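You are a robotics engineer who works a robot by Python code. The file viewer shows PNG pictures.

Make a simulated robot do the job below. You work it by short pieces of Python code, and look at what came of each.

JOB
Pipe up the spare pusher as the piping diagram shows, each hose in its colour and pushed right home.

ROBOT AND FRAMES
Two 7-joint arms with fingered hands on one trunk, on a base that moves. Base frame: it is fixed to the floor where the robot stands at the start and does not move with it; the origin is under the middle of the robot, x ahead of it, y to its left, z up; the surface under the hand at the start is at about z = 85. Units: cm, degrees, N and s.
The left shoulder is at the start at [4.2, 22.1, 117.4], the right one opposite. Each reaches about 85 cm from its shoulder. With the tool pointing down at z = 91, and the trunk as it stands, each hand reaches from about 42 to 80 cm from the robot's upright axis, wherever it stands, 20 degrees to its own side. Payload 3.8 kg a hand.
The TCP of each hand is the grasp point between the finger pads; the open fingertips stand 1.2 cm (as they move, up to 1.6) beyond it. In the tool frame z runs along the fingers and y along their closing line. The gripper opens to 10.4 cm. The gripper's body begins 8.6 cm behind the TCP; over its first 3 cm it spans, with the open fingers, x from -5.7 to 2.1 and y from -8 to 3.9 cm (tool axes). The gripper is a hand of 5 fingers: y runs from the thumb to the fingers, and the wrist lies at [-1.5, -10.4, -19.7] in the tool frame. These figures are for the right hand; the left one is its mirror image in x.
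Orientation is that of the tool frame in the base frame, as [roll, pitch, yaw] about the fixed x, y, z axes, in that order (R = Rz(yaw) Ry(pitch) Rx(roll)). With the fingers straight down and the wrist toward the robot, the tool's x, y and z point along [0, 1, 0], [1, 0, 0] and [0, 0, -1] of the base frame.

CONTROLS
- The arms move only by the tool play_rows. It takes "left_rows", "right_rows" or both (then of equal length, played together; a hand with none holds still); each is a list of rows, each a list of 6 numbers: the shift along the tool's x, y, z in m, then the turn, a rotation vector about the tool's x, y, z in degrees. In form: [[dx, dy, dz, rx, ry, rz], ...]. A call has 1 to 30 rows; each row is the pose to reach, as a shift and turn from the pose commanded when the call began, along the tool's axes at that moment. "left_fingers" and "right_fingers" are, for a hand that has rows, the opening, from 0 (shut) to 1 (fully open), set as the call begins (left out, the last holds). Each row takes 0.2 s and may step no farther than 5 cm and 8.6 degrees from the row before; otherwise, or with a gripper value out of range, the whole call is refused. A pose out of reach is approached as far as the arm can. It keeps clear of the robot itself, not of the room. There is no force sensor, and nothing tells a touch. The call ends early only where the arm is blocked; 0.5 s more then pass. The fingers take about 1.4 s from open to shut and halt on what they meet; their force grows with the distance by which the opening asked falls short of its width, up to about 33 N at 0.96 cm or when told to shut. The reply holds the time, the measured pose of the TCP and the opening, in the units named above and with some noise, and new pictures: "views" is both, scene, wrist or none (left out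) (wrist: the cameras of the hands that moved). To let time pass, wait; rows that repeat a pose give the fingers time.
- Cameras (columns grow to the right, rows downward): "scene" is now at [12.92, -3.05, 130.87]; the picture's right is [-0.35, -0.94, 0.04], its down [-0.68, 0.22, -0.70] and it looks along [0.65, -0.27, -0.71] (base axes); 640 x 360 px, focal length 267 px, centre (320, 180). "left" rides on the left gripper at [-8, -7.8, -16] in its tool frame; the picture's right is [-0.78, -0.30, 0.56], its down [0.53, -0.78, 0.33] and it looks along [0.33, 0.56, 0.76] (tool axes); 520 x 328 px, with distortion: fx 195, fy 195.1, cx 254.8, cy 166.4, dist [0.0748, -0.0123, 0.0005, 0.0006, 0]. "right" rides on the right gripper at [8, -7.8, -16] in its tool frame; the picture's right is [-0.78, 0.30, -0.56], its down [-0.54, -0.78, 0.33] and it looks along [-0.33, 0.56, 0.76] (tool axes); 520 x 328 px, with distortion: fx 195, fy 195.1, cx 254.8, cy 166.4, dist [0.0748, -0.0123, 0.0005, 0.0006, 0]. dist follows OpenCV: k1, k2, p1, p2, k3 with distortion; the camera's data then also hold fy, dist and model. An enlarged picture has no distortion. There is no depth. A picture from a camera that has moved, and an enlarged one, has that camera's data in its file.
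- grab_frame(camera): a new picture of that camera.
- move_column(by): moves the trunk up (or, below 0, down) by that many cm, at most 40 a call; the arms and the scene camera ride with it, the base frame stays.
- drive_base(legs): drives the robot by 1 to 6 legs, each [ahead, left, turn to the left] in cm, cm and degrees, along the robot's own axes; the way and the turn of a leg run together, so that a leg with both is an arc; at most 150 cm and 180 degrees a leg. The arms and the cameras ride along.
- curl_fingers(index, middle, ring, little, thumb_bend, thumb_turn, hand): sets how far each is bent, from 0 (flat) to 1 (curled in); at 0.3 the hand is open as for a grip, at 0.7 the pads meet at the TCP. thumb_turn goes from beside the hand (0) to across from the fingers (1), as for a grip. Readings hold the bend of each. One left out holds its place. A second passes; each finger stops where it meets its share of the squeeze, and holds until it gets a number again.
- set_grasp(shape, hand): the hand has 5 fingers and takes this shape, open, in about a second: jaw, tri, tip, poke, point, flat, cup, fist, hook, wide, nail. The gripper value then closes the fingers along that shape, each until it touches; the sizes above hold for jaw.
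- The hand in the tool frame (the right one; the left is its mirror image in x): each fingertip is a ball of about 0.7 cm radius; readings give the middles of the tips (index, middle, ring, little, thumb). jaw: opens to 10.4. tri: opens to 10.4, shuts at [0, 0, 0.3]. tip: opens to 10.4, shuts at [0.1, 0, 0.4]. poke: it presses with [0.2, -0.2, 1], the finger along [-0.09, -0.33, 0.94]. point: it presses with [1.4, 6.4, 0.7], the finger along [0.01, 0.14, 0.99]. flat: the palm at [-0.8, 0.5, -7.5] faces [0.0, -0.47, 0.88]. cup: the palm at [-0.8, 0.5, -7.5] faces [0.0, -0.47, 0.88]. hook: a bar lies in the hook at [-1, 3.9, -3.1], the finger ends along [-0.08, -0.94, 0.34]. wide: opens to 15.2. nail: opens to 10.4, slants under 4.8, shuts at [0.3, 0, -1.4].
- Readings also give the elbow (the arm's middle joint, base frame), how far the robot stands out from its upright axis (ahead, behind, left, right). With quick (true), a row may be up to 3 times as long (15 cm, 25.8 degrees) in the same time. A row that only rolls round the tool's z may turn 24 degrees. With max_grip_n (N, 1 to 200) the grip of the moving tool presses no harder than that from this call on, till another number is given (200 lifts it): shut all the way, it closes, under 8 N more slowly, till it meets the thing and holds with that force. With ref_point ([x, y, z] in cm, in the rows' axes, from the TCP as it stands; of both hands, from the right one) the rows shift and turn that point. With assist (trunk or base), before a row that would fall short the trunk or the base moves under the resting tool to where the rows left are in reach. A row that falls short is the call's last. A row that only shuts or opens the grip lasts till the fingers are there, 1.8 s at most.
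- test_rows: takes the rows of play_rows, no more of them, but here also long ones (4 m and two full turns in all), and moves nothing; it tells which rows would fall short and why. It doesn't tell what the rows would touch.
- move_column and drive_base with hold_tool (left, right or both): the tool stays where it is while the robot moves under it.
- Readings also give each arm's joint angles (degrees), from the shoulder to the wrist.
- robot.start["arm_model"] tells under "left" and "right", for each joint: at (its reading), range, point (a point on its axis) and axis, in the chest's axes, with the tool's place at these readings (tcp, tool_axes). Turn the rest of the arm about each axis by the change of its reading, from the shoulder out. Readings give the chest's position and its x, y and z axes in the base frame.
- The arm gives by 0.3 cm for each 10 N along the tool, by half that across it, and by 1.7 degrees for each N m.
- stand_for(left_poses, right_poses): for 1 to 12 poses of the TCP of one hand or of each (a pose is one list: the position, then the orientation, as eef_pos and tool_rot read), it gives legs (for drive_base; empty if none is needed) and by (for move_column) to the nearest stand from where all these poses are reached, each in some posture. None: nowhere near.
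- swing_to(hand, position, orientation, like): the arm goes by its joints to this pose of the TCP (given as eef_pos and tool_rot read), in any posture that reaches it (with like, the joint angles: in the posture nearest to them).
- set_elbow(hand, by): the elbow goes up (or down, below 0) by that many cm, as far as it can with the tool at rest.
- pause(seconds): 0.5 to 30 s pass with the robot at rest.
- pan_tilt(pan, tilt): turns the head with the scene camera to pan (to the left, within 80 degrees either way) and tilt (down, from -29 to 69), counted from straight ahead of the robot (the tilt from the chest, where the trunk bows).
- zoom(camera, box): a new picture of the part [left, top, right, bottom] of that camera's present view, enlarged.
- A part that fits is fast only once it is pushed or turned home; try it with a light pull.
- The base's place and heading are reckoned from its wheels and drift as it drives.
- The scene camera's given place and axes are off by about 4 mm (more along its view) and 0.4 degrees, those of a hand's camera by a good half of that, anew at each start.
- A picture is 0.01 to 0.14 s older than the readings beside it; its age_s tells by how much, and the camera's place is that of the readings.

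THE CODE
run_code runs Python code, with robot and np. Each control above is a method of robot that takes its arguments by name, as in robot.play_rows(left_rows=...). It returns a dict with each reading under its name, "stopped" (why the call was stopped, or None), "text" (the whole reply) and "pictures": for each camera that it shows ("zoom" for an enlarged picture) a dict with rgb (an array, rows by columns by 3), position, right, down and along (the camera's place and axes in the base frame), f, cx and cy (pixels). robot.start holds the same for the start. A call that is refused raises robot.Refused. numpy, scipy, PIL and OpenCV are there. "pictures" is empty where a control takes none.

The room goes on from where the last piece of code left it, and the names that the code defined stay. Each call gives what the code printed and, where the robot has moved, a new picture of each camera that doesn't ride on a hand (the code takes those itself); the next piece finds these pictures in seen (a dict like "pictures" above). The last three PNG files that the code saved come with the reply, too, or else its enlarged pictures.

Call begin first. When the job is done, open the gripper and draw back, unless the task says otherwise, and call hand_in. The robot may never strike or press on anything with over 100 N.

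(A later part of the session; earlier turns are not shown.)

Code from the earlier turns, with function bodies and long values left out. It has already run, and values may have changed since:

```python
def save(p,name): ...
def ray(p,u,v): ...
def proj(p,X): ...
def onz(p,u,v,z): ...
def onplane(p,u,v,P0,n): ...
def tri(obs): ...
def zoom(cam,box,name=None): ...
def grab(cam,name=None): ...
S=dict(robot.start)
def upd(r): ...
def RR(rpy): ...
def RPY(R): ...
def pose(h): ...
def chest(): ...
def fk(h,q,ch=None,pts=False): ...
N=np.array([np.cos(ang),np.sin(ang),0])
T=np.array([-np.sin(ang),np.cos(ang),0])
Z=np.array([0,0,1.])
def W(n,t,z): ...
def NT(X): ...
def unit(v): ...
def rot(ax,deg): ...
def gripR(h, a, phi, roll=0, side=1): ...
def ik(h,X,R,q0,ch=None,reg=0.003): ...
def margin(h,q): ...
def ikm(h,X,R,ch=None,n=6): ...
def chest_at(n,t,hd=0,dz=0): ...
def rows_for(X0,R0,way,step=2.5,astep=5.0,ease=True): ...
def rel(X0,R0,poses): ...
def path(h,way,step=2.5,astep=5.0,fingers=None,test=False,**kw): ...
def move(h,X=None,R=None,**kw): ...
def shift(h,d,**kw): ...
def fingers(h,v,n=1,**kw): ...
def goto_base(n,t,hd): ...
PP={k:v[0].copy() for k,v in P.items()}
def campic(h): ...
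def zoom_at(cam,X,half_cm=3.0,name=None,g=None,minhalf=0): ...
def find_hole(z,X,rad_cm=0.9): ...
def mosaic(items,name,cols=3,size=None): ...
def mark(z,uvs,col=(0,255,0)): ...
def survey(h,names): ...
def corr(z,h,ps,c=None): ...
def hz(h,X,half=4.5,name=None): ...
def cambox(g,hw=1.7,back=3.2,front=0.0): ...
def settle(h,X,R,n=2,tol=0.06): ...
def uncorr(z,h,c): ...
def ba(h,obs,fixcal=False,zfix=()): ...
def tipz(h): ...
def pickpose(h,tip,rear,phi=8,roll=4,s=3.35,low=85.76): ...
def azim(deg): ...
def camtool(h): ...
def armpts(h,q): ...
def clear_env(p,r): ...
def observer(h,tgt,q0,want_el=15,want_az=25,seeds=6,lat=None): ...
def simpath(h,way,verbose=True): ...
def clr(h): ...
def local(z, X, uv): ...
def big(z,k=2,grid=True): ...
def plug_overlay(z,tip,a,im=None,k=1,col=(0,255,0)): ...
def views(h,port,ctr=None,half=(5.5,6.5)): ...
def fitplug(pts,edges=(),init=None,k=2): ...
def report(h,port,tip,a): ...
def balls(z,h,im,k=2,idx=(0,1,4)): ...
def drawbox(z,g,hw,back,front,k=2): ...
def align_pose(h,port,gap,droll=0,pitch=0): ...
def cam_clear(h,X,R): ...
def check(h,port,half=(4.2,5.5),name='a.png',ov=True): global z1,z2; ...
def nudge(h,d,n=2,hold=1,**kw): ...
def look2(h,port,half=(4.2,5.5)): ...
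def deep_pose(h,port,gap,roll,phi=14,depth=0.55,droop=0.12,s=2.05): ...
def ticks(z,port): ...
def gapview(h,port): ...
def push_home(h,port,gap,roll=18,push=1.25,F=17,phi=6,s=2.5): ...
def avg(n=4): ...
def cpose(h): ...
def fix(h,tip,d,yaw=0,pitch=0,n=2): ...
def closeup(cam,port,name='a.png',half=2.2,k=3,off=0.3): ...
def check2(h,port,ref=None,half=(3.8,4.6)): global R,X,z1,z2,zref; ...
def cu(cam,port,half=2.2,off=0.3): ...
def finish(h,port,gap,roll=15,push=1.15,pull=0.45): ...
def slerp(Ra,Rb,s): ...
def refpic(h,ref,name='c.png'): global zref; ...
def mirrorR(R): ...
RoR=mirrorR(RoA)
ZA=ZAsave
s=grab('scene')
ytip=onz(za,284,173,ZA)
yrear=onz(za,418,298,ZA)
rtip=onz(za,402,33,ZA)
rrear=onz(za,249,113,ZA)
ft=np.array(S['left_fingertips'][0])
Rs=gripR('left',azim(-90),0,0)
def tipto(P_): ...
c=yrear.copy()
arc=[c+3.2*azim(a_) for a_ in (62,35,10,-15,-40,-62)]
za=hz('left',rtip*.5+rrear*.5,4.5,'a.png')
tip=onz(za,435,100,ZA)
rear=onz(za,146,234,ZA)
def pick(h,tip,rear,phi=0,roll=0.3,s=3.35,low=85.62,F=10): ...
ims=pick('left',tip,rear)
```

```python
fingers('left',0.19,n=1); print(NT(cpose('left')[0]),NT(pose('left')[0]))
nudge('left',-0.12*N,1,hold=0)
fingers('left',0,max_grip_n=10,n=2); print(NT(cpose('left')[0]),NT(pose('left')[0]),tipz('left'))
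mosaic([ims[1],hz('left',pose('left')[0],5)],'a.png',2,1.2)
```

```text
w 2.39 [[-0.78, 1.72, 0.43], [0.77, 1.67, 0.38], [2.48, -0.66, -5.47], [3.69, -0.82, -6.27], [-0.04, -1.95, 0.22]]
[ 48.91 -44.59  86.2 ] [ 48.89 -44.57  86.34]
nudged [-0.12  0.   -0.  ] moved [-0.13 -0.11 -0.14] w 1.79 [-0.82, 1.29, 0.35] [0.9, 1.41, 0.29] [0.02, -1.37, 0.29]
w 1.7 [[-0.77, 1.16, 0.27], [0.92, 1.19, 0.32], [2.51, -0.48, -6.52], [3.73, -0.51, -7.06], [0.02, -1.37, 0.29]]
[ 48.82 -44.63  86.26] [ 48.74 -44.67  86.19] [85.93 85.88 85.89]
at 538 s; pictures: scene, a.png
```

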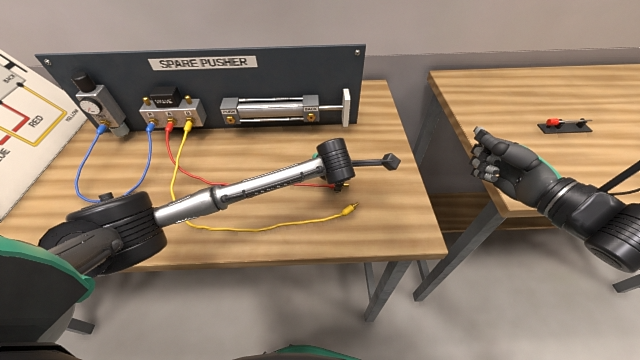

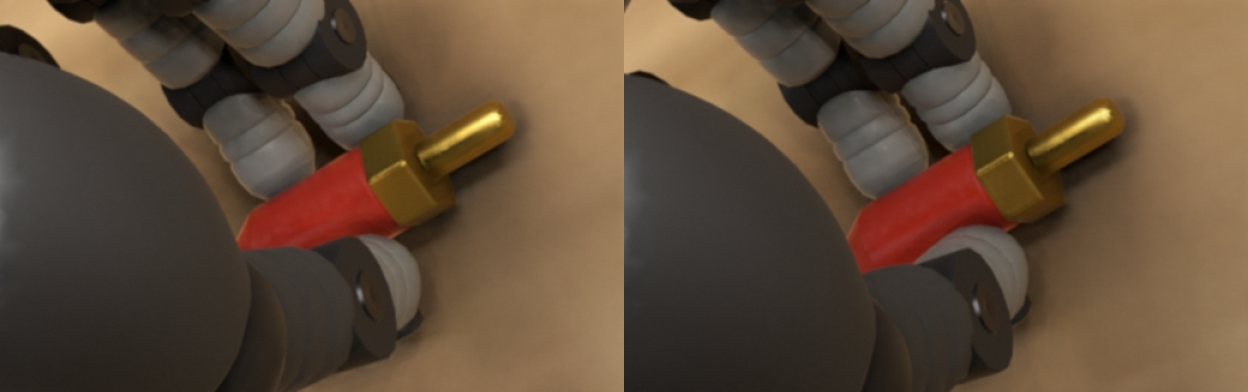

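```python
Ri=gripR('left',N,2,-17)
X,R=pose('left')
path('left',[(X+3*Z+1*T,R),(W(51,-33,93),gripR('left',azim(-62),2,-5)),(W(56,-22,94),gripR('left',azim(-30),2,-11)),(W(61.2,-16.5,92.8),Ri)],step=2.2,astep=6)
print(NT(S['left_elbow']))
way=[(W(44,-46,104),RoR),(W(53,-35.3,97.3),RoR)]
print(path('right',way,test=True)[:60])
path('right',way,step=3)
X,R=cpose('left')
z1,z2=views('left','PUSH',X+R@np.array([-2.0,-0.3,.3]),(4.8,6.2))
mosaic([big(z1)],'a.png',1); mosaic([big(z2)],'b.png',1)
```

```text
left at [ 61.47 -16.56  92.62] err 0.33 cm 0.2 deg q [  48.   35.  -27.   70.   25. -109.  111.] w 1.56
[ 28.82  -8.47 109.2 ]
every row is in reach
right fingertips at the last pose, as 
right at [ 52.99 -35.27  97.42] err 0.12 cm 0.2 deg q [ 24.   4. -49.  85.  -4. -19. 133.] w 9.59
observer offset [ 0.03 -0.09 -0.13]
at 546 s; pictures: scene, a.png, b.png
```

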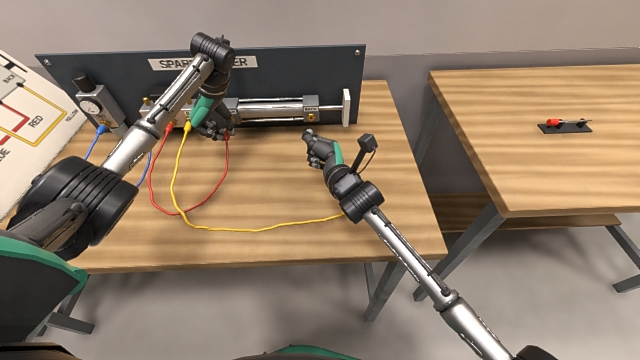

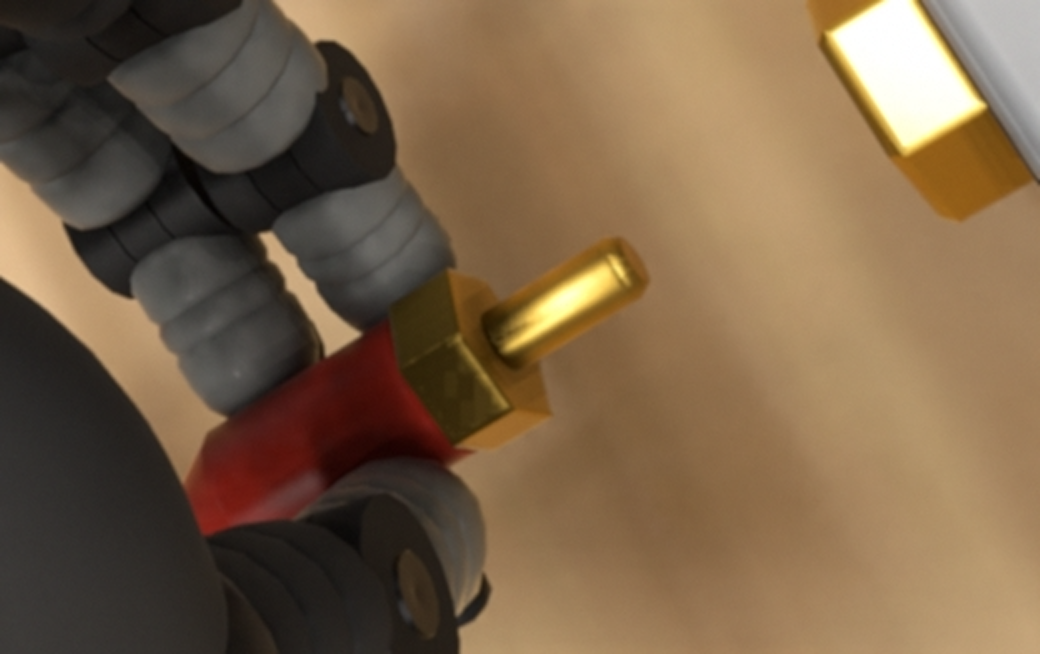

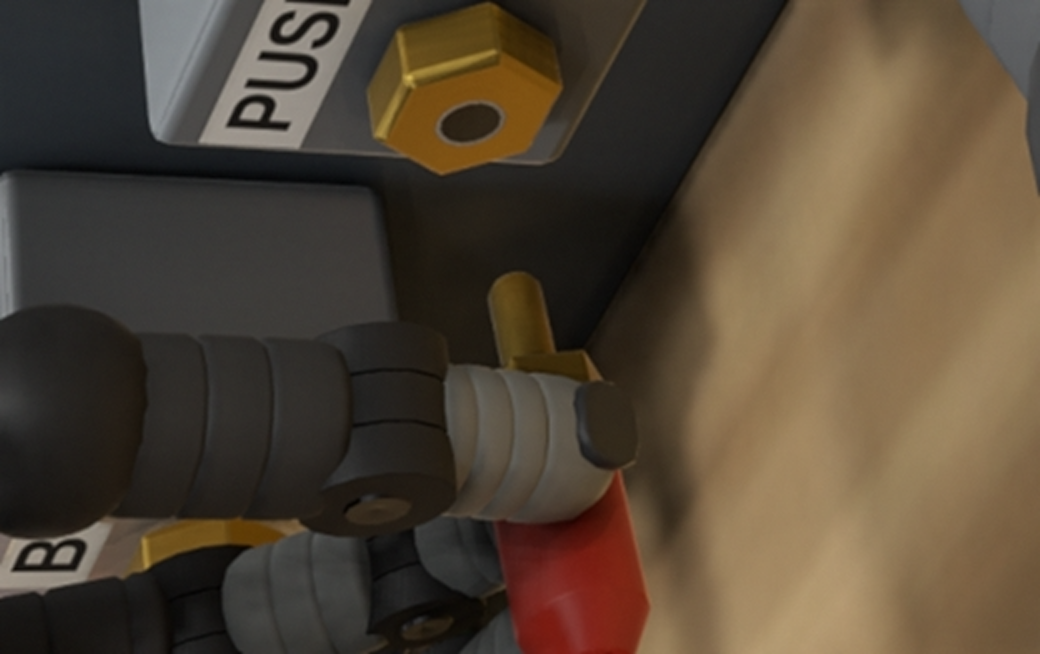

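```python
z1c,e=local(z1,PP['PUSH']+Z,(858/2,100/2)); print('own',NT(e))
z2c,e=local(z2,PP['PUSH'],(469/2,122/2)); print('side',NT(e))
tip,a=fitplug([(z1c,(631,263),0),(z1c,(511,337),1.45),(z2c,(515,290),0)],[(z1c,(335,353),.74),(z1c,(240,413),.74),(z1c,(457,460),.74),(z2c,(632,520),.74),(z2c,(503,560),.74),(z2c,(646,590),.74),(z2c,(552,340),.31),(z2c,(497,345),.31)],init=(X+R@np.array([-3.3,0,.4]),N))
S['left_eef_pos']=X; S['left_tool_rot']=RPY(R)
report('left','PUSH',tip,a)
an=NT(a); yaw=np.degrees(np.arctan2(an[1],an[0])); pit=np.degrees(np.arcsin(an[2])); d=NT(PP['PUSH']-tip)
if abs(yaw)<7 and abs(pit)<8 and d[0]>1.6:
    fix('left',tip,W(d[0]-1.6,d[1],d[2]),yaw=-yaw*0.8,pitch=min(0,2-pit))
    nudge('left',1.05*N,4,hold=0)
    check2('left','PUSH',half=(3.8,4.6))
```

```text
own [-0.17 -0.07  0.01]
side [-0.01  0.   -0.01]
res max 0.049
tip-port (n,t,z) [-2.55 -0.04 -0.19] yaw 0.4 pitch 1.8 | in tool [-2.92 -0.11  0.46] [-1.  0.  0.]
wanted [0.95 0.06 0.19] got [0.83 0.05 0.19]
nudged [ 1.05 -0.    0.  ] moved [0.94 0.11 0.21] w 1.56 [-0.83, 1.11, 0.32] [0.95, 1.17, 0.3] [0.02, -1.37, 0.29]
tip-port (n,t,z) [-0.69  0.14  0.16] yaw 0.4 pitch 1.7 | in tool [-2.92 -0.11  0.46] [-1.  0.  0.]
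at 548 s; pictures: scene, a.png, b.png
```

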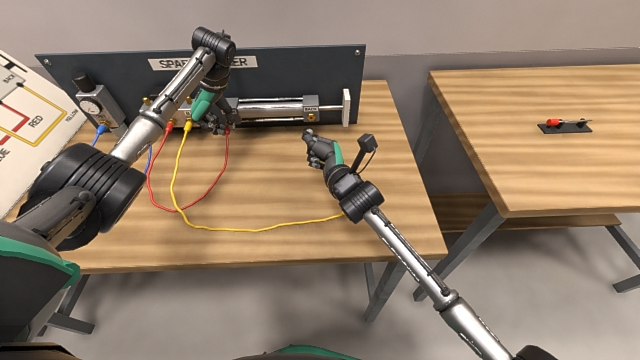

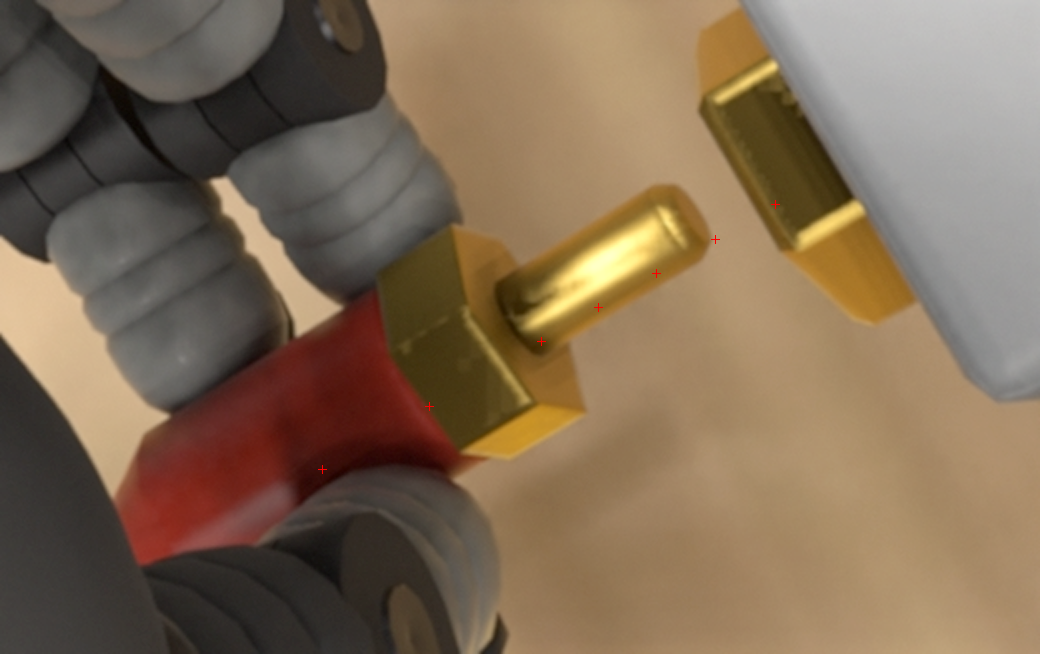

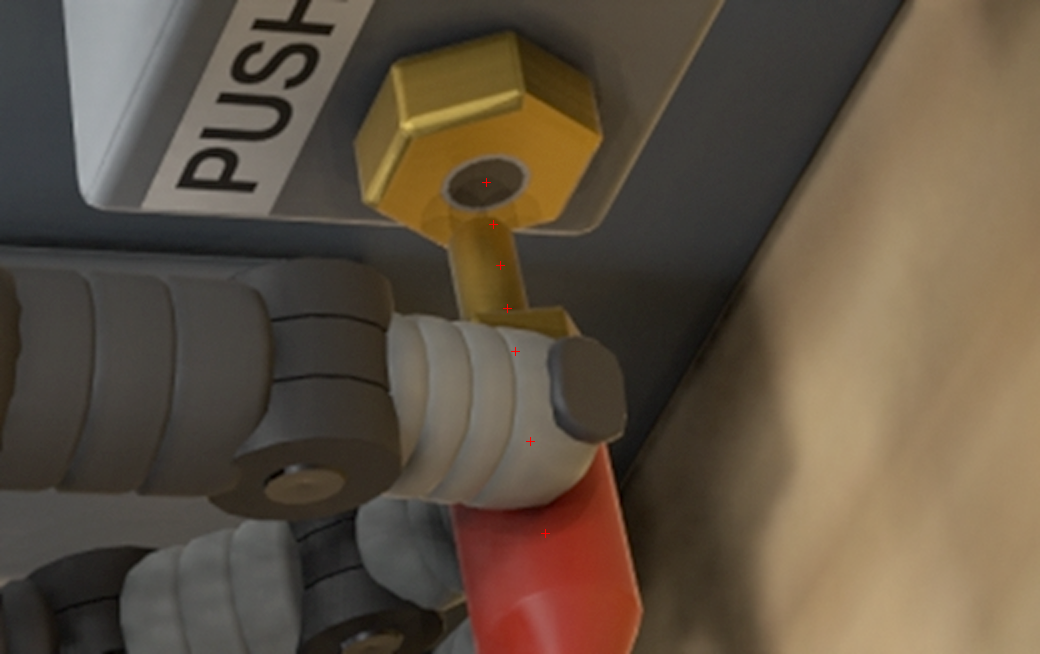

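```python
z1c,e=local(z1,PP['PUSH']+Z,(742/2,180/2)); print('own',NT(e))
z2c,e=local(z2,PP['PUSH'],(486/2,183/2)); print('side',NT(e))
tip,a=fitplug([(z1c,(690,215),0),(z1c,(530,313),1.45),(z2c,(481,238),0)],[(z1c,(320,325),.74),(z1c,(190,401),.74),(z1c,(470,469),.74),(z2c,(620,490),.74),(z2c,(460,550),.74),(z2c,(524,295),.31),(z2c,(456,295),.31)],init=(X+R@np.array([-3.0,0,.4]),N))
report('left','PUSH',tip,a)
d=NT(PP['PUSH']-tip); ims=[]
if abs(d[1])<0.3 and abs(d[2])<0.3:
    nudge('left',W(0.2,d[1],d[2]),2,hold=0); ims.append(cu('right','PUSH',2.0)); ims.append(hz('left',PP['PUSH']-0.7*N,2.2))
    nudge('left',W(d[0]-0.28,0,0),2,hold=0); ims.append(cu('right','PUSH',2.0)); ims.append(hz('left',PP['PUSH']-0.7*N,2.2))
    mosaic(ims,'a.png',2,1.3)
```

```text
own [-0.09 -0.12  0.  ]
side [-0.  0. -0.]
res max 0.02
tip-port (n,t,z) [-0.62  0.09  0.13] yaw 0.1 pitch 2.5 | in tool [-2.99 -0.15  0.5 ] [-1.   -0.01 -0.01]
nudged [ 0.2  -0.09 -0.13] moved [ 0.04 -0.1  -0.3 ] w 1.56 [-0.83, 1.11, 0.32] [0.95, 1.17, 0.3] [0.02, -1.37, 0.29]
nudged [0.34 0.   0.  ] moved [ 0.3   0.   -0.11] w 1.56 [-0.83, 1.11, 0.32] [0.95, 1.17, 0.3] [0.02, -1.37, 0.29]
at 549 s; pictures: scene, a.png
```

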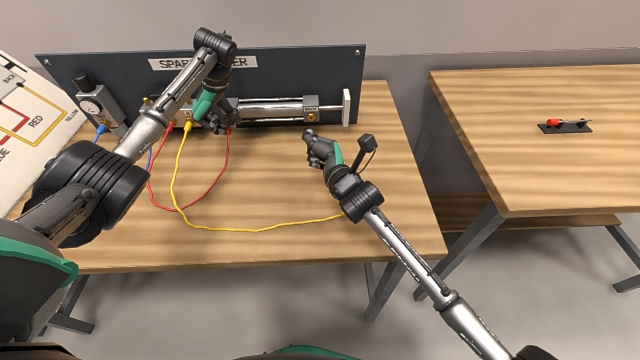

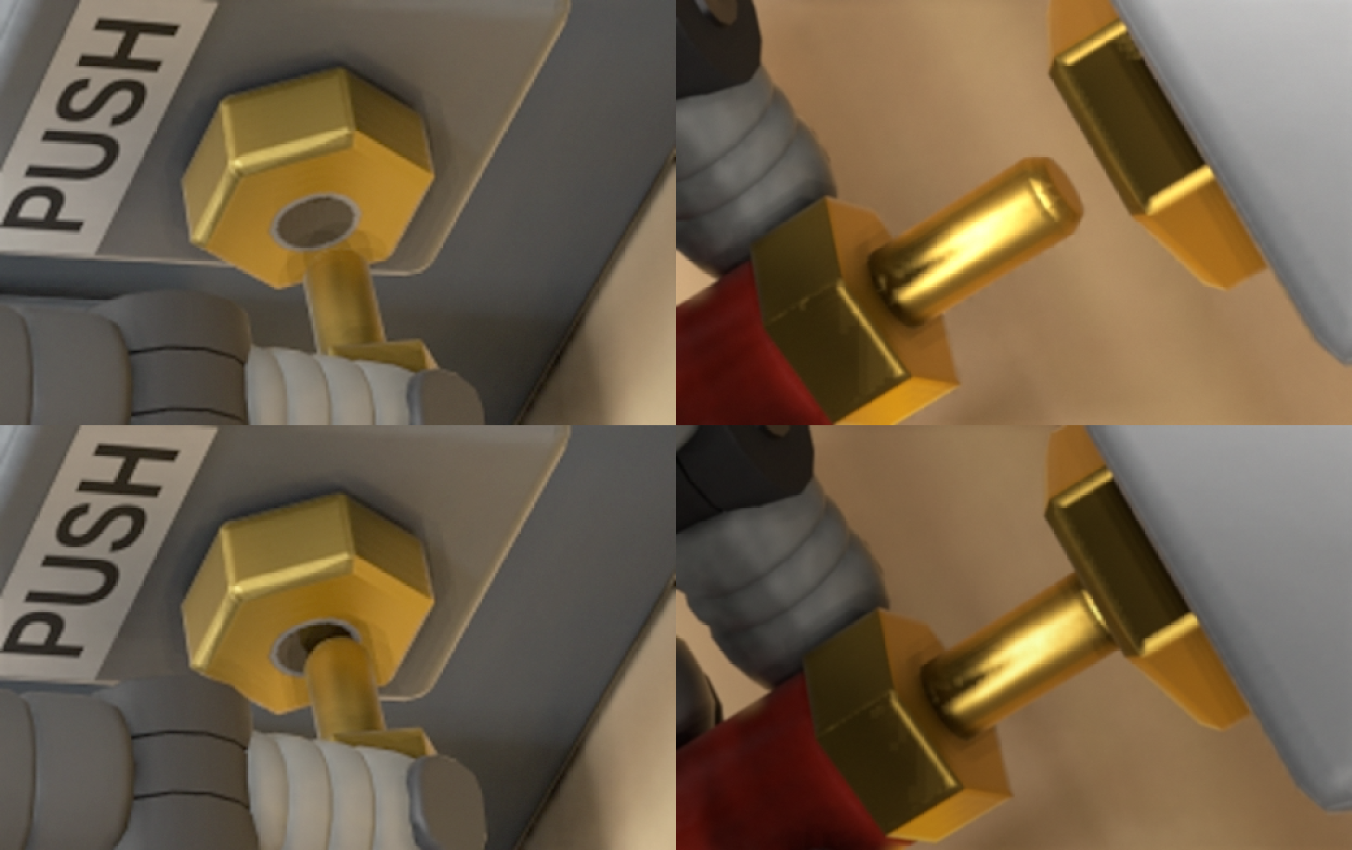

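```python
ims=[]
nudge('left',W(0.0,0.04,0.17),2,hold=0); ims.append(cu('right','PUSH',2.0)); ims.append(hz('left',PP['PUSH']-0.7*N,2.2))
mosaic(ims,'a.png',2,1.3)
```

```text
nudged [0.   0.04 0.17] moved [0.1  0.01 0.15] w 1.56 [-0.83, 1.11, 0.32] [0.95, 1.17, 0.3] [0.02, -1.37, 0.29]
at 550 s; pictures: scene, a.png
```

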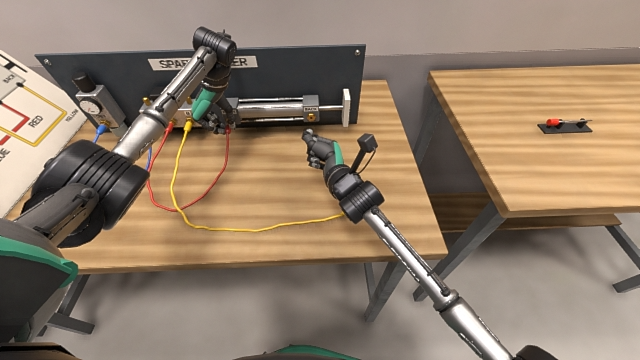

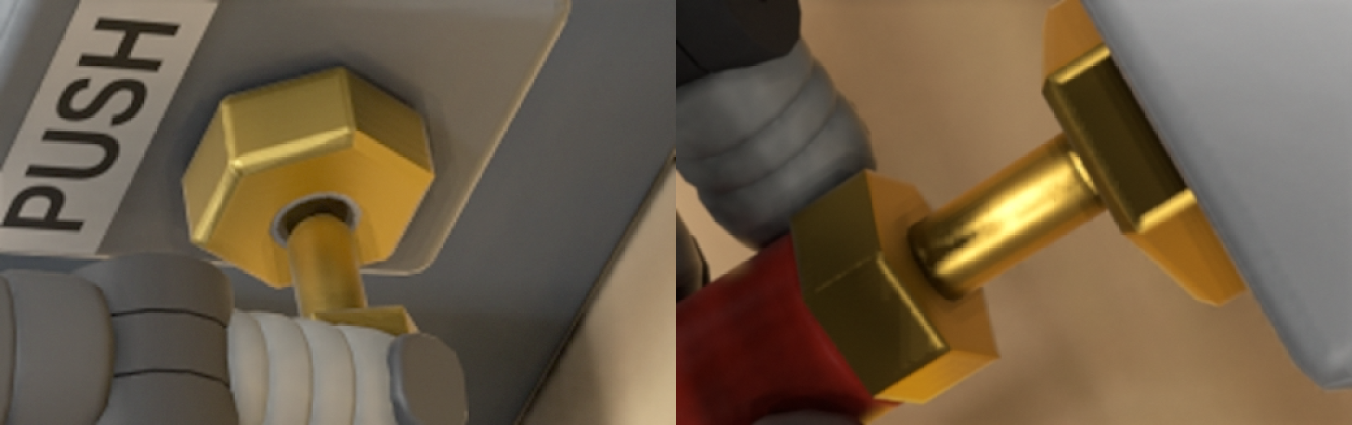

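```python
ims=[]; X0=cpose('left')[0]
nudge('left',W(0.35,0,0.02),3,hold=0); d=NT(cpose('left')[0]-X0); print(d); ims.append(cu('right','PUSH',2.0)); ims.append(hz('left',PP['PUSH']-0.7*N,2.2))
mosaic(ims,'a.png',2,1.3)
```

```text
nudged [ 0.35 -0.    0.02] moved [0.22 0.06 0.21] w 1.26 [-0.92, 1.11, 0.32] [0.95, 1.17, 0.3] [0.1, -1.48, 0.34]
[0.4  0.07 0.01]
at 551 s; pictures: scene, a.png
```

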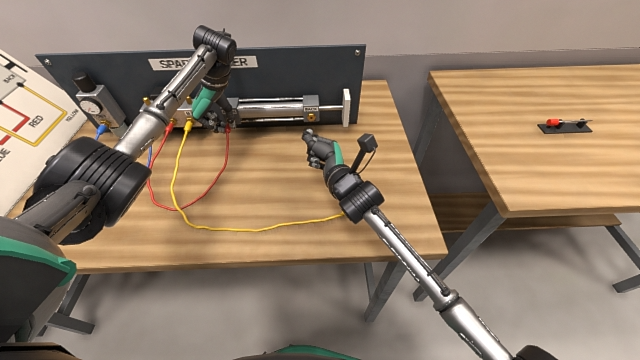

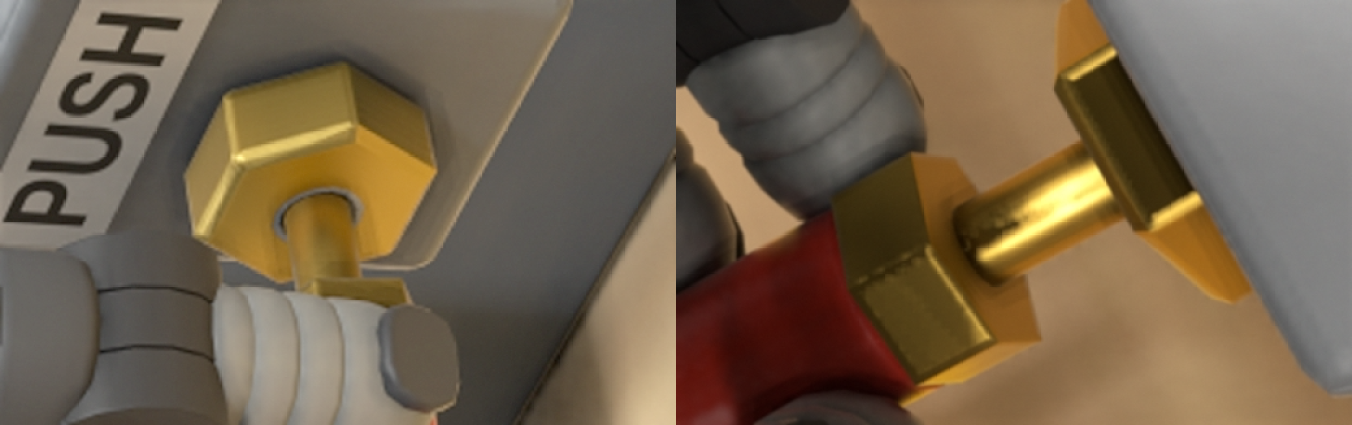

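```python
ims=[]; X0=cpose('left')[0]
nudge('left',W(0.3,0.03,0),2,hold=0); d=NT(cpose('left')[0]-X0); print(d); ims.append(cu('right','PUSH',2.0)); ims.append(hz('left',PP['PUSH']-0.7*N,2.2))
if d[0]>0.17 and S['left_gripper_width']>1.0:
    nudge('left',W(0.4,0,0),3,hold=0); d=NT(cpose('left')[0]-X0); print(d,NT(cpose('left')[0]),S['chest position']); ims.append(cu('right','PUSH',2.0)); ims.append(hz('left',PP['PUSH']-0.7*N,2.2))
mosaic(ims,'a.png',2,1.3)
```

```text
nudged [0.3  0.03 0.  ] moved [0.2  0.04 0.01] w 1.26 [-0.92, 1.11, 0.32] [0.95, 1.17, 0.3] [0.1, -1.48, 0.34]
[0.16 0.04 0.03]
at 551 s; pictures: scene, a.png
```

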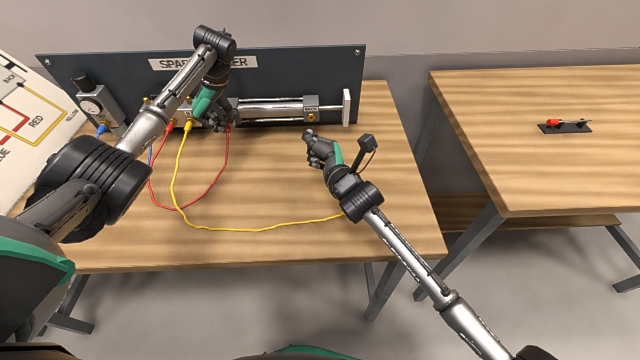

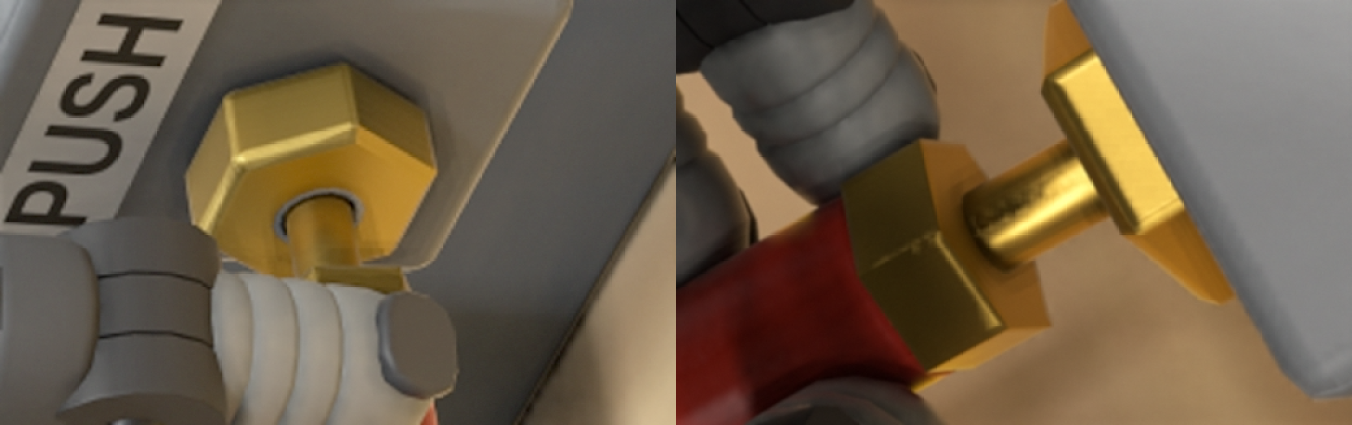

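```python
r=nudge('left',0.4*N,2)
print(NT(pose('left')[0]), S.get('left_opening') if isinstance(S,dict) else None)
check2('left','PUSH')
mosaic([big(z1),big(z2)],'a.png')
```

```text
nudged [0.4 0.  0. ] moved [ 0.27  0.07 -0.11] w 1.28 [-0.95, 1.05, 0.31] [0.95, 1.17, 0.3] [0.18, -1.49, 0.31]
[ 64.53 -16.23  92.77] None
tip-port (n,t,z) [ 0.62  0.26 -0.09] yaw -0.4 pitch 2.3 | in tool [-2.99 -0.15  0.5 ] [-1.   -0.01 -0.01]
at 552 s; pictures: scene, b.png
```

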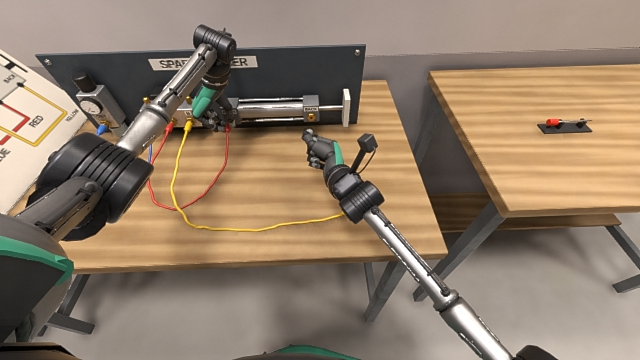

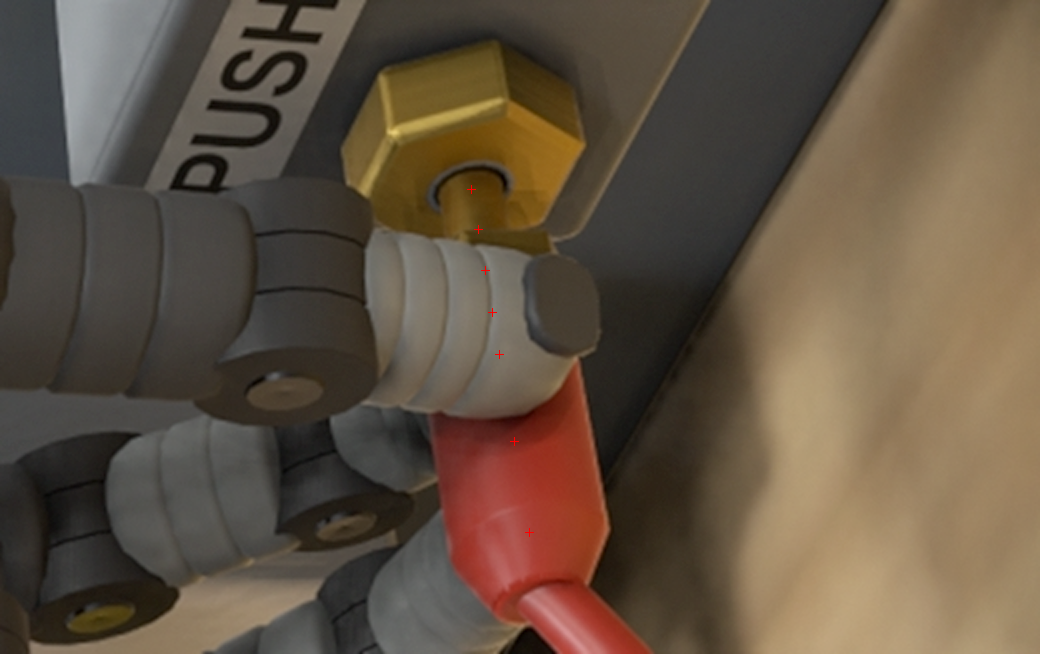

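```python
r=nudge('left',0.6*N,3,hold=0,max_grip_n=17,left_fingers=0.0)
check2('left','PUSH')
```

```text
nudged [ 0.6 -0.   0. ] moved [ 0.43 -0.18  0.13] w 1.04 [-0.95, 1.05, 0.31] [0.95, 1.17, 0.3] [0.04, -1.41, 0.31]
tip-port (n,t,z) [1.18 0.25 0.05] yaw -0.3 pitch 2.2 | in tool [-2.99 -0.15  0.5 ] [-1.   -0.01 -0.01]
at 553 s; pictures: scene, a.png, b.png
```

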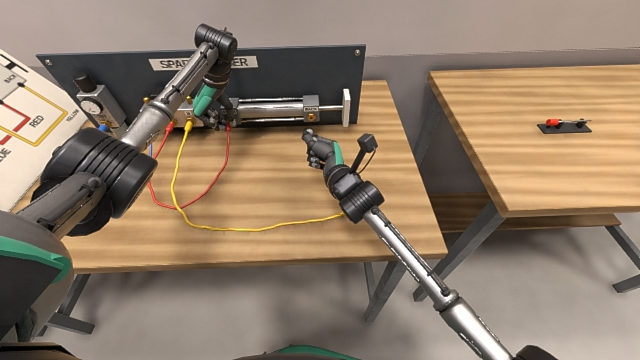

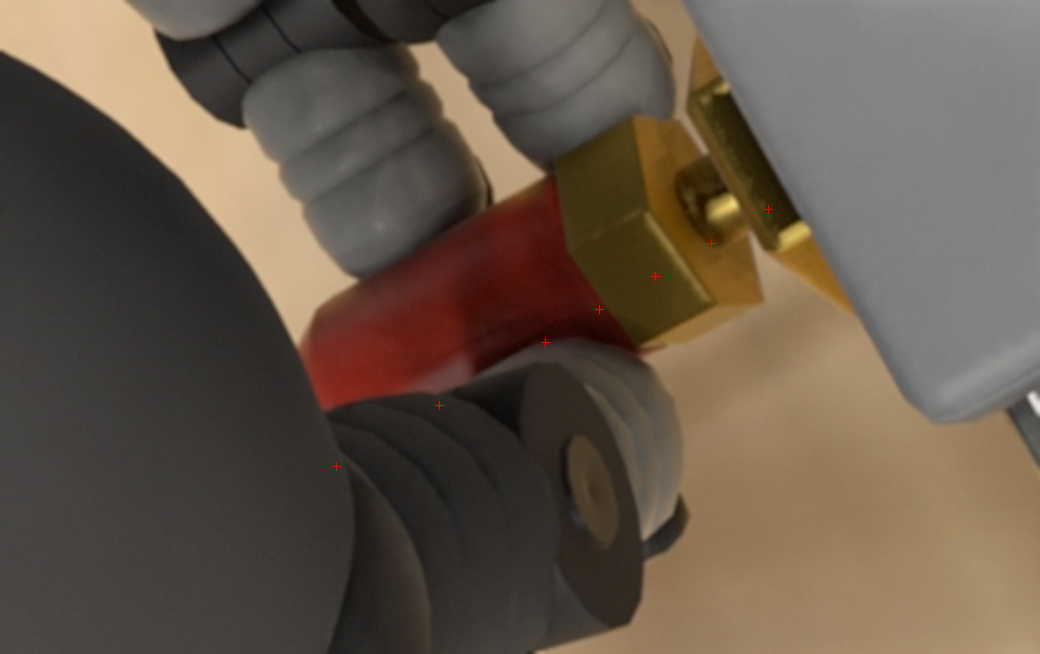

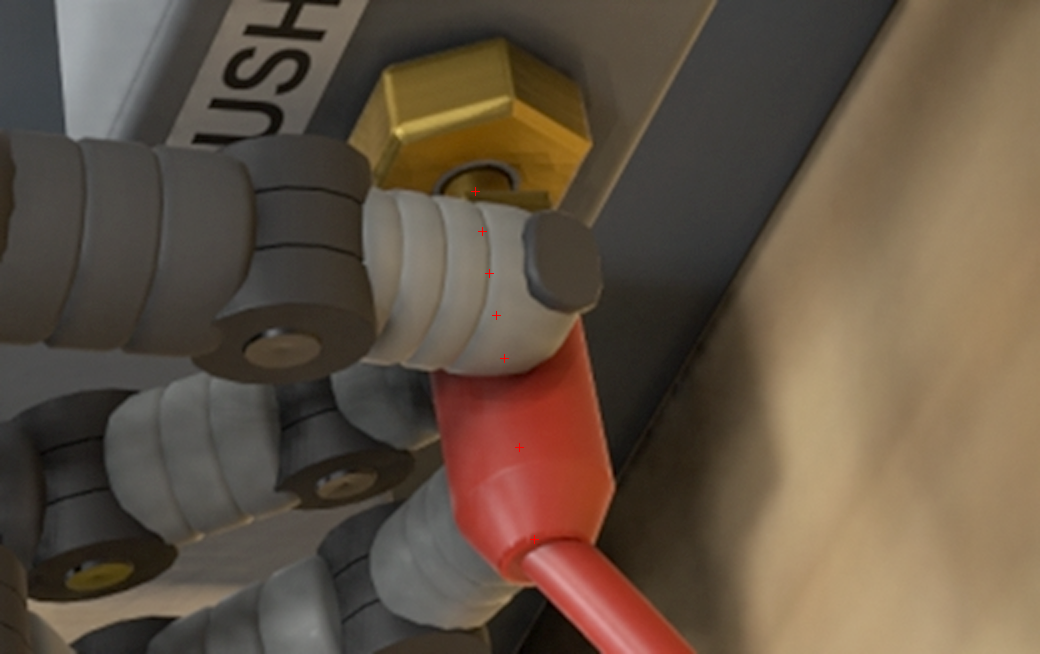

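```python
r=nudge('left',0.4*N,2,hold=0)
check2('left','PUSH')
```

```text
nudged [0.4 0.  0. ] moved [ 0.15 -0.07 -0.05] w 1.04 [-0.95, 1.05, 0.31] [0.95, 1.17, 0.3] [0.21, -1.38, 0.28]
tip-port (n,t,z) [ 1.35  0.12 -0.13] yaw -0.3 pitch 2.0 | in tool [-2.99 -0.15  0.5 ] [-1.   -0.01 -0.01]
at 554 s; pictures: scene, a.png, b.png
```

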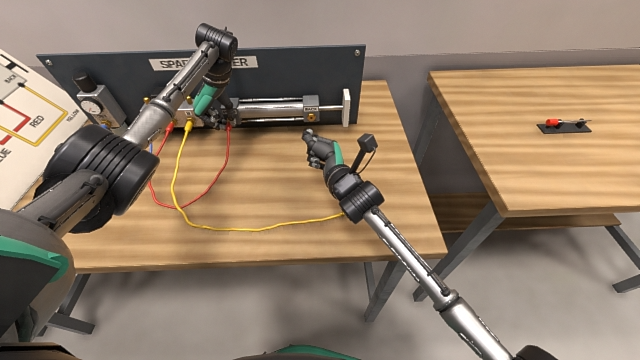

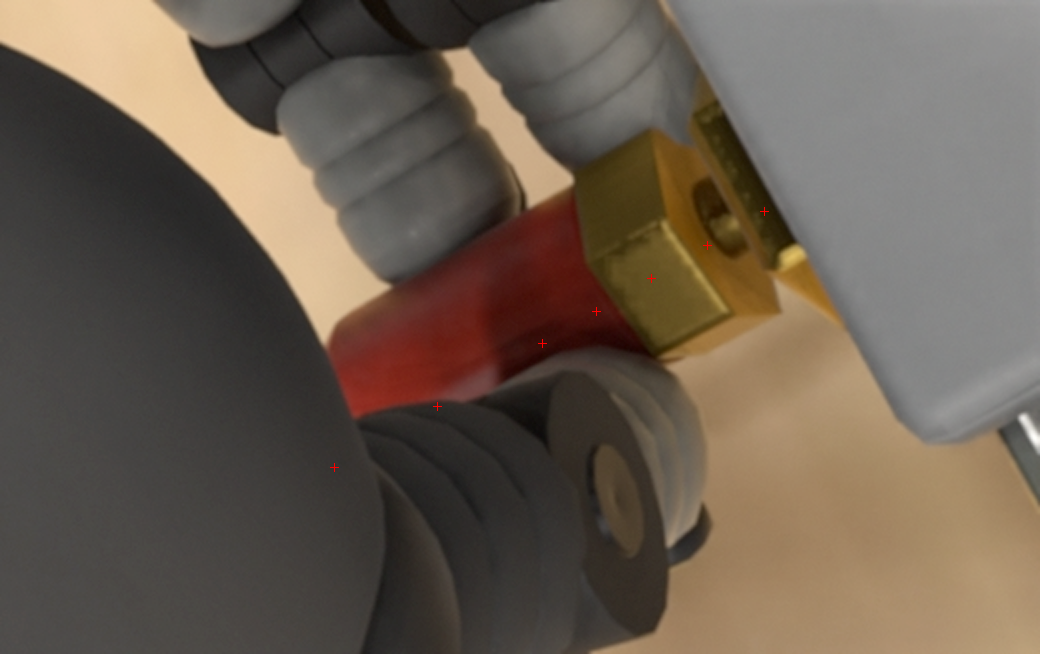

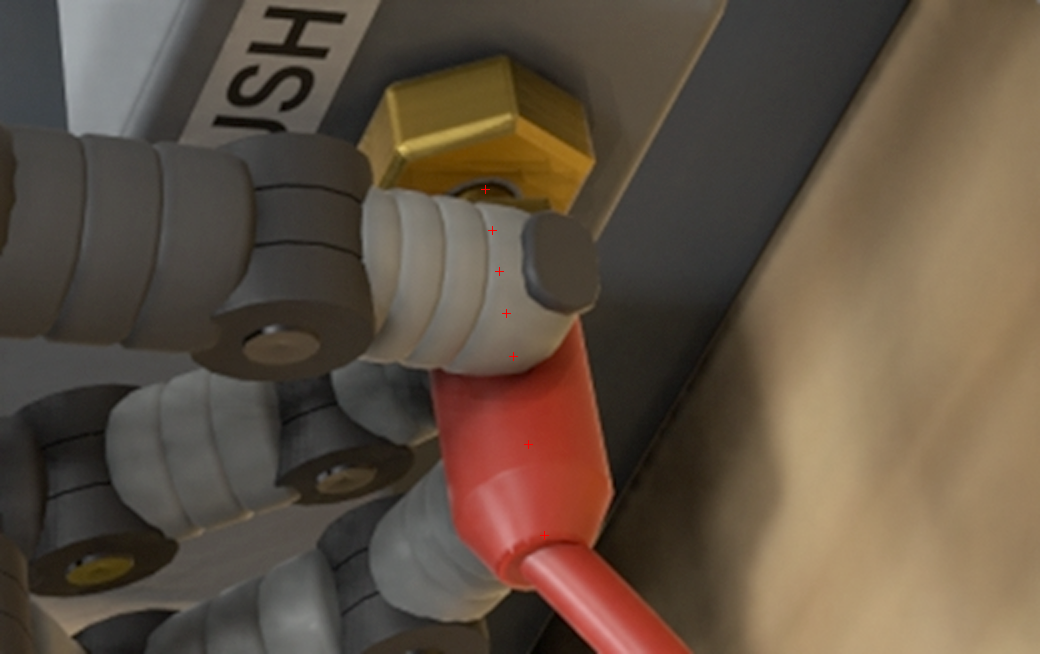

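```python
r=nudge('left',-0.5*N,2,hold=0)
fingers('left',0.22)
move('left',PP['PUSH']+W(-3.75,0.1,1.1),gripR('left',N,14,-15),step=0.6,astep=3)
g1=gapview('left','PUSH')
mosaic([big(g1)],'a.png',1)
z2=hz('right',PP['PUSH']-1.5*N,4); mosaic([big(z2)],'b.png',1)
```

```text
nudged [-0.5 -0.  -0. ] moved [-0.16 -0.02  0.2 ] w 1.03 [-0.76, 0.98, 0.32] [0.95, 1.17, 0.3] [0.14, -1.36, 0.31]
w 2.32 [[-0.88, 1.82, 0.43], [0.87, 1.74, 0.46], [2.45, -0.65, -5.7], [3.56, -0.9, -6.35], [0.03, -1.95, 0.26]]
left at [ 63.11 -16.76  93.53] err 0.24 cm 0.2 deg q [  44.   37.  -28.   77.   21. -104.  120.] w 2.32
at 557 s; pictures: scene, a.png, b.png
```

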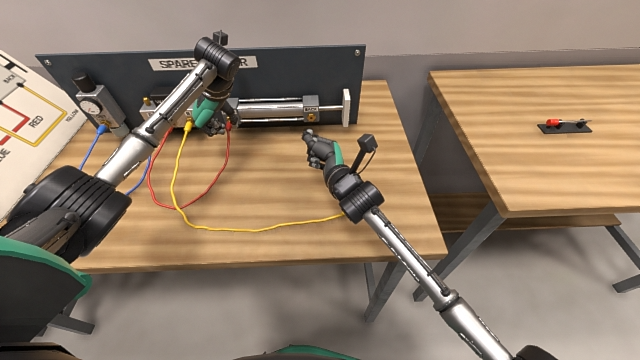

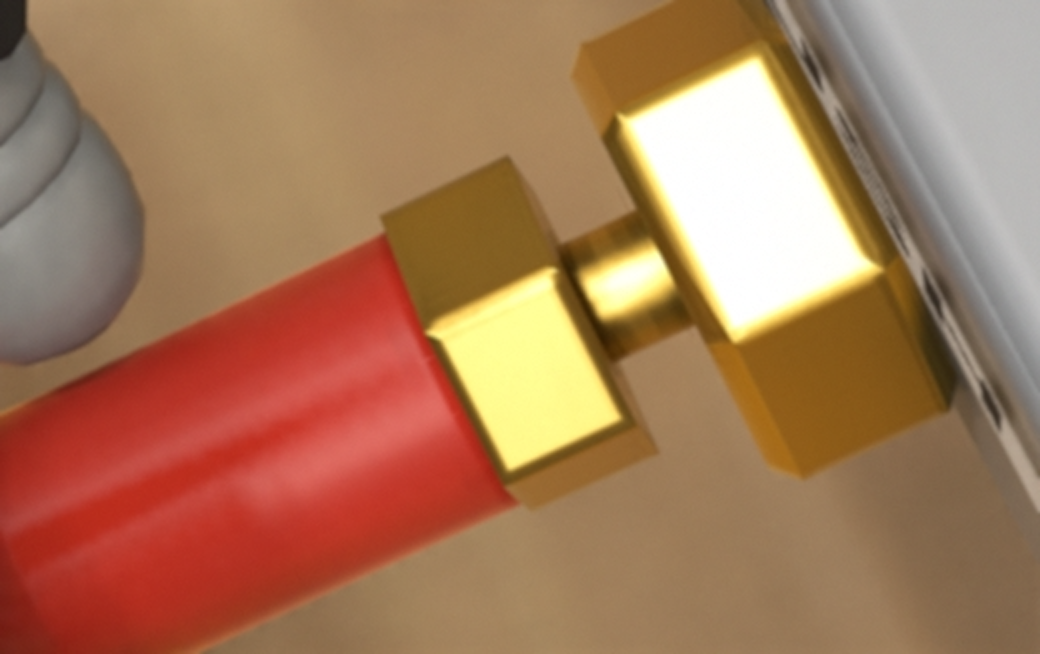

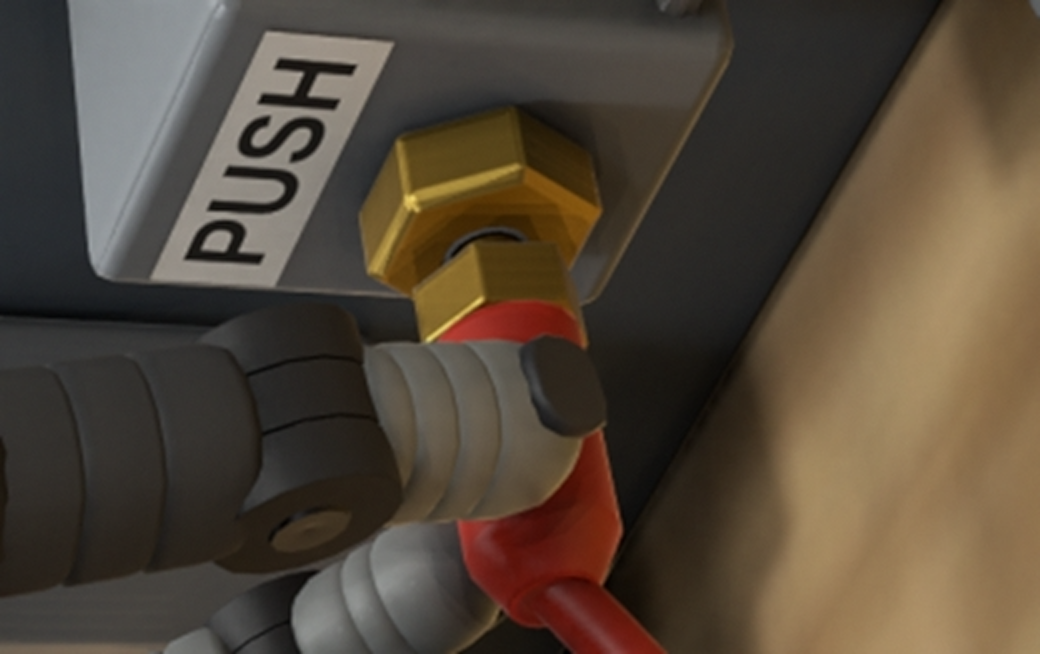

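```python
ims,g2=finish('left','PUSH',0.55,push=1.7)
mosaic([big(g2)],'a.png',1)
z2=hz('right',PP['PUSH']-1.5*N,4); mosaic([big(z2)],'b.png',1)
```

```text
[ 63.95 -16.46  92.69] cam max n 74.1 min z 110.2
left at [ 64.08 -16.38  92.69] err 0.15 cm 0.5 deg q [  52.   33.  -30.   64.   22. -104.  112.] w 2.32
settled [ 63.84 -16.53  92.69] [-0.11 -0.07  0.  ] 0.37
w 0.99 [[-0.85, 1.42, 0.41], [0.92, 1.07, 0.31], [2.61, -0.68, -5.86], [3.63, -0.86, -6.29], [0.02, -1.35, 0.25]]
closed [-0.14 -0.1   0.01]
nudged [1.7 0.  0. ] moved [ 0.28  0.06 -0.1 ] w 0.73 [-0.83, 1.2, 0.43] [1.04, 0.78, 0.3] [0.32, -1.23, 0.34]
  from start [ 0.13 -0.04 -0.09] deficit 1.57
nudged [-2.02  0.   -0.  ] moved [-0.2  -0.14  0.06] w 0.7 [-0.97, 1.33, 0.4] [0.95, 0.81, 0.37] [0.0, -1.06, 0.34]
  pull: from start [-0.07 -0.18 -0.03]
nudged [0.32 0.   0.  ] moved [ 0.03  0.02 -0.02] w 0.7 [-0.97, 1.33, 0.4] [0.95, 0.81, 0.37] [0.0, -1.06, 0.34]
w 2.3 [[-0.8, 1.89, 0.47], [0.9, 1.87, 0.43], [2.38, -0.72, -5.56], [3.55, -0.76, -6.14], [0.01, -1.99, 0.27]]
left at [ 63.24 -16.74  93.88] err 0.36 cm 0.3 deg q [  44.   36.  -28.   77.   20. -104.  120.] w 2.29
at 566 s; pictures: scene, a.png, b.png
```

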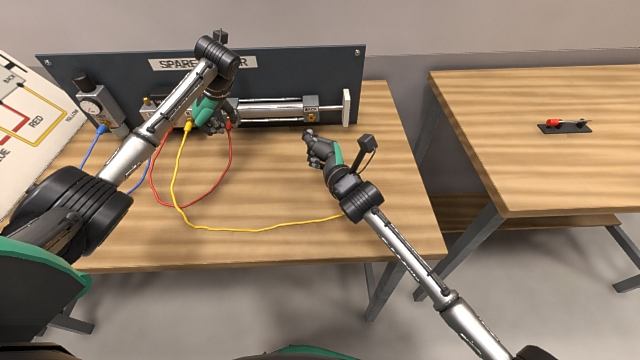

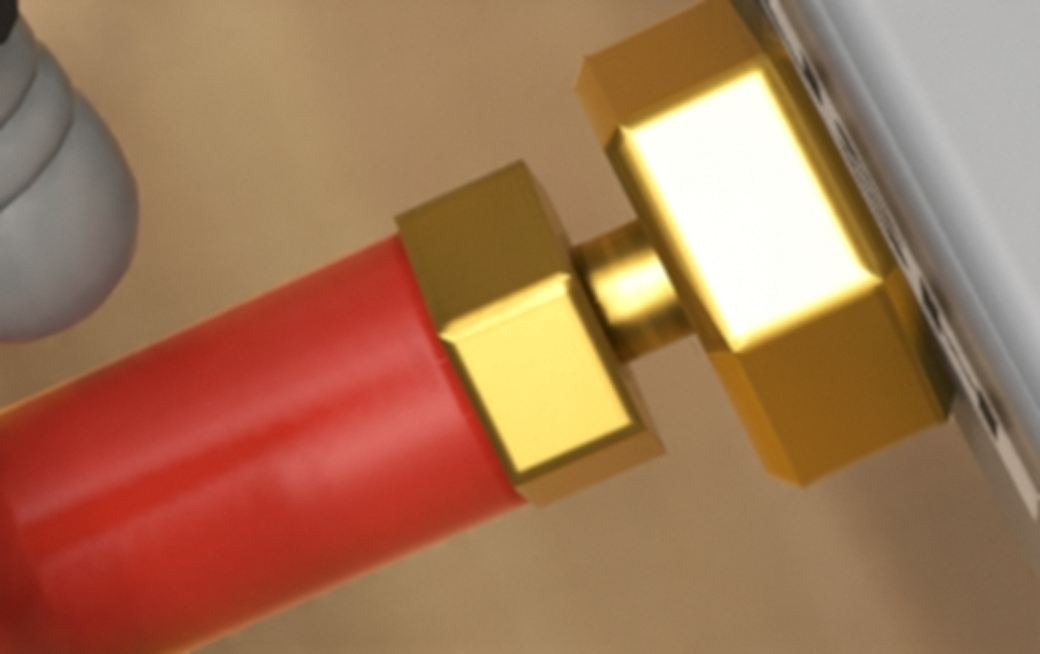

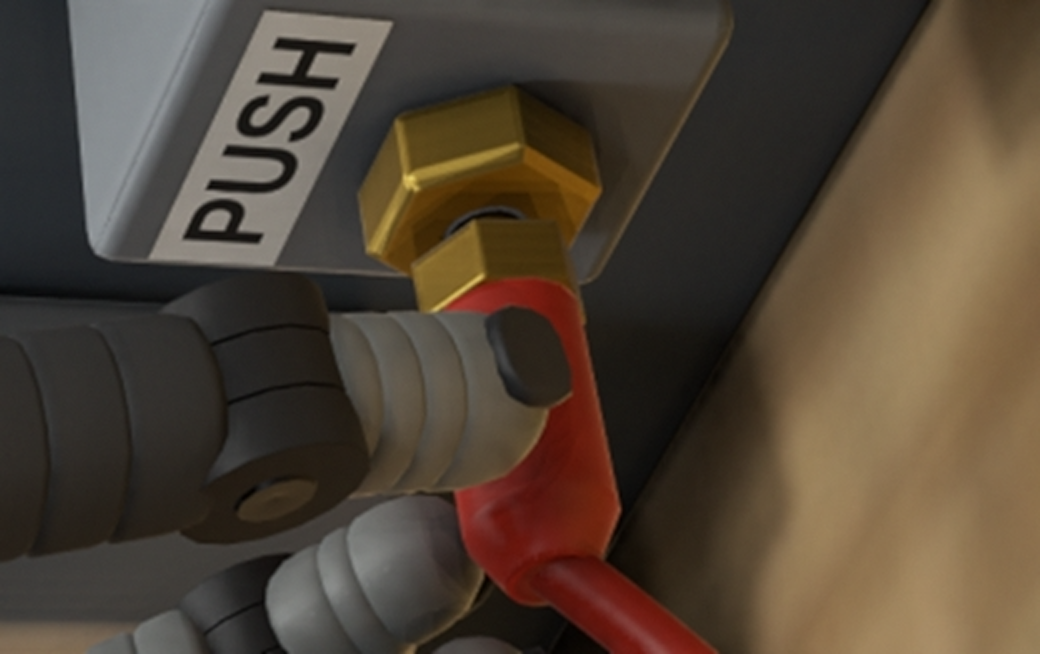

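```python
mosaic([big(ims[0])],'a.png',1); mosaic([big(ims[1])],'b.png',1)
g=grab('right'); mosaic([big(g)],'c.png',1)
```

```text
at 566 s; pictures: a.png, b.png, c.png
```

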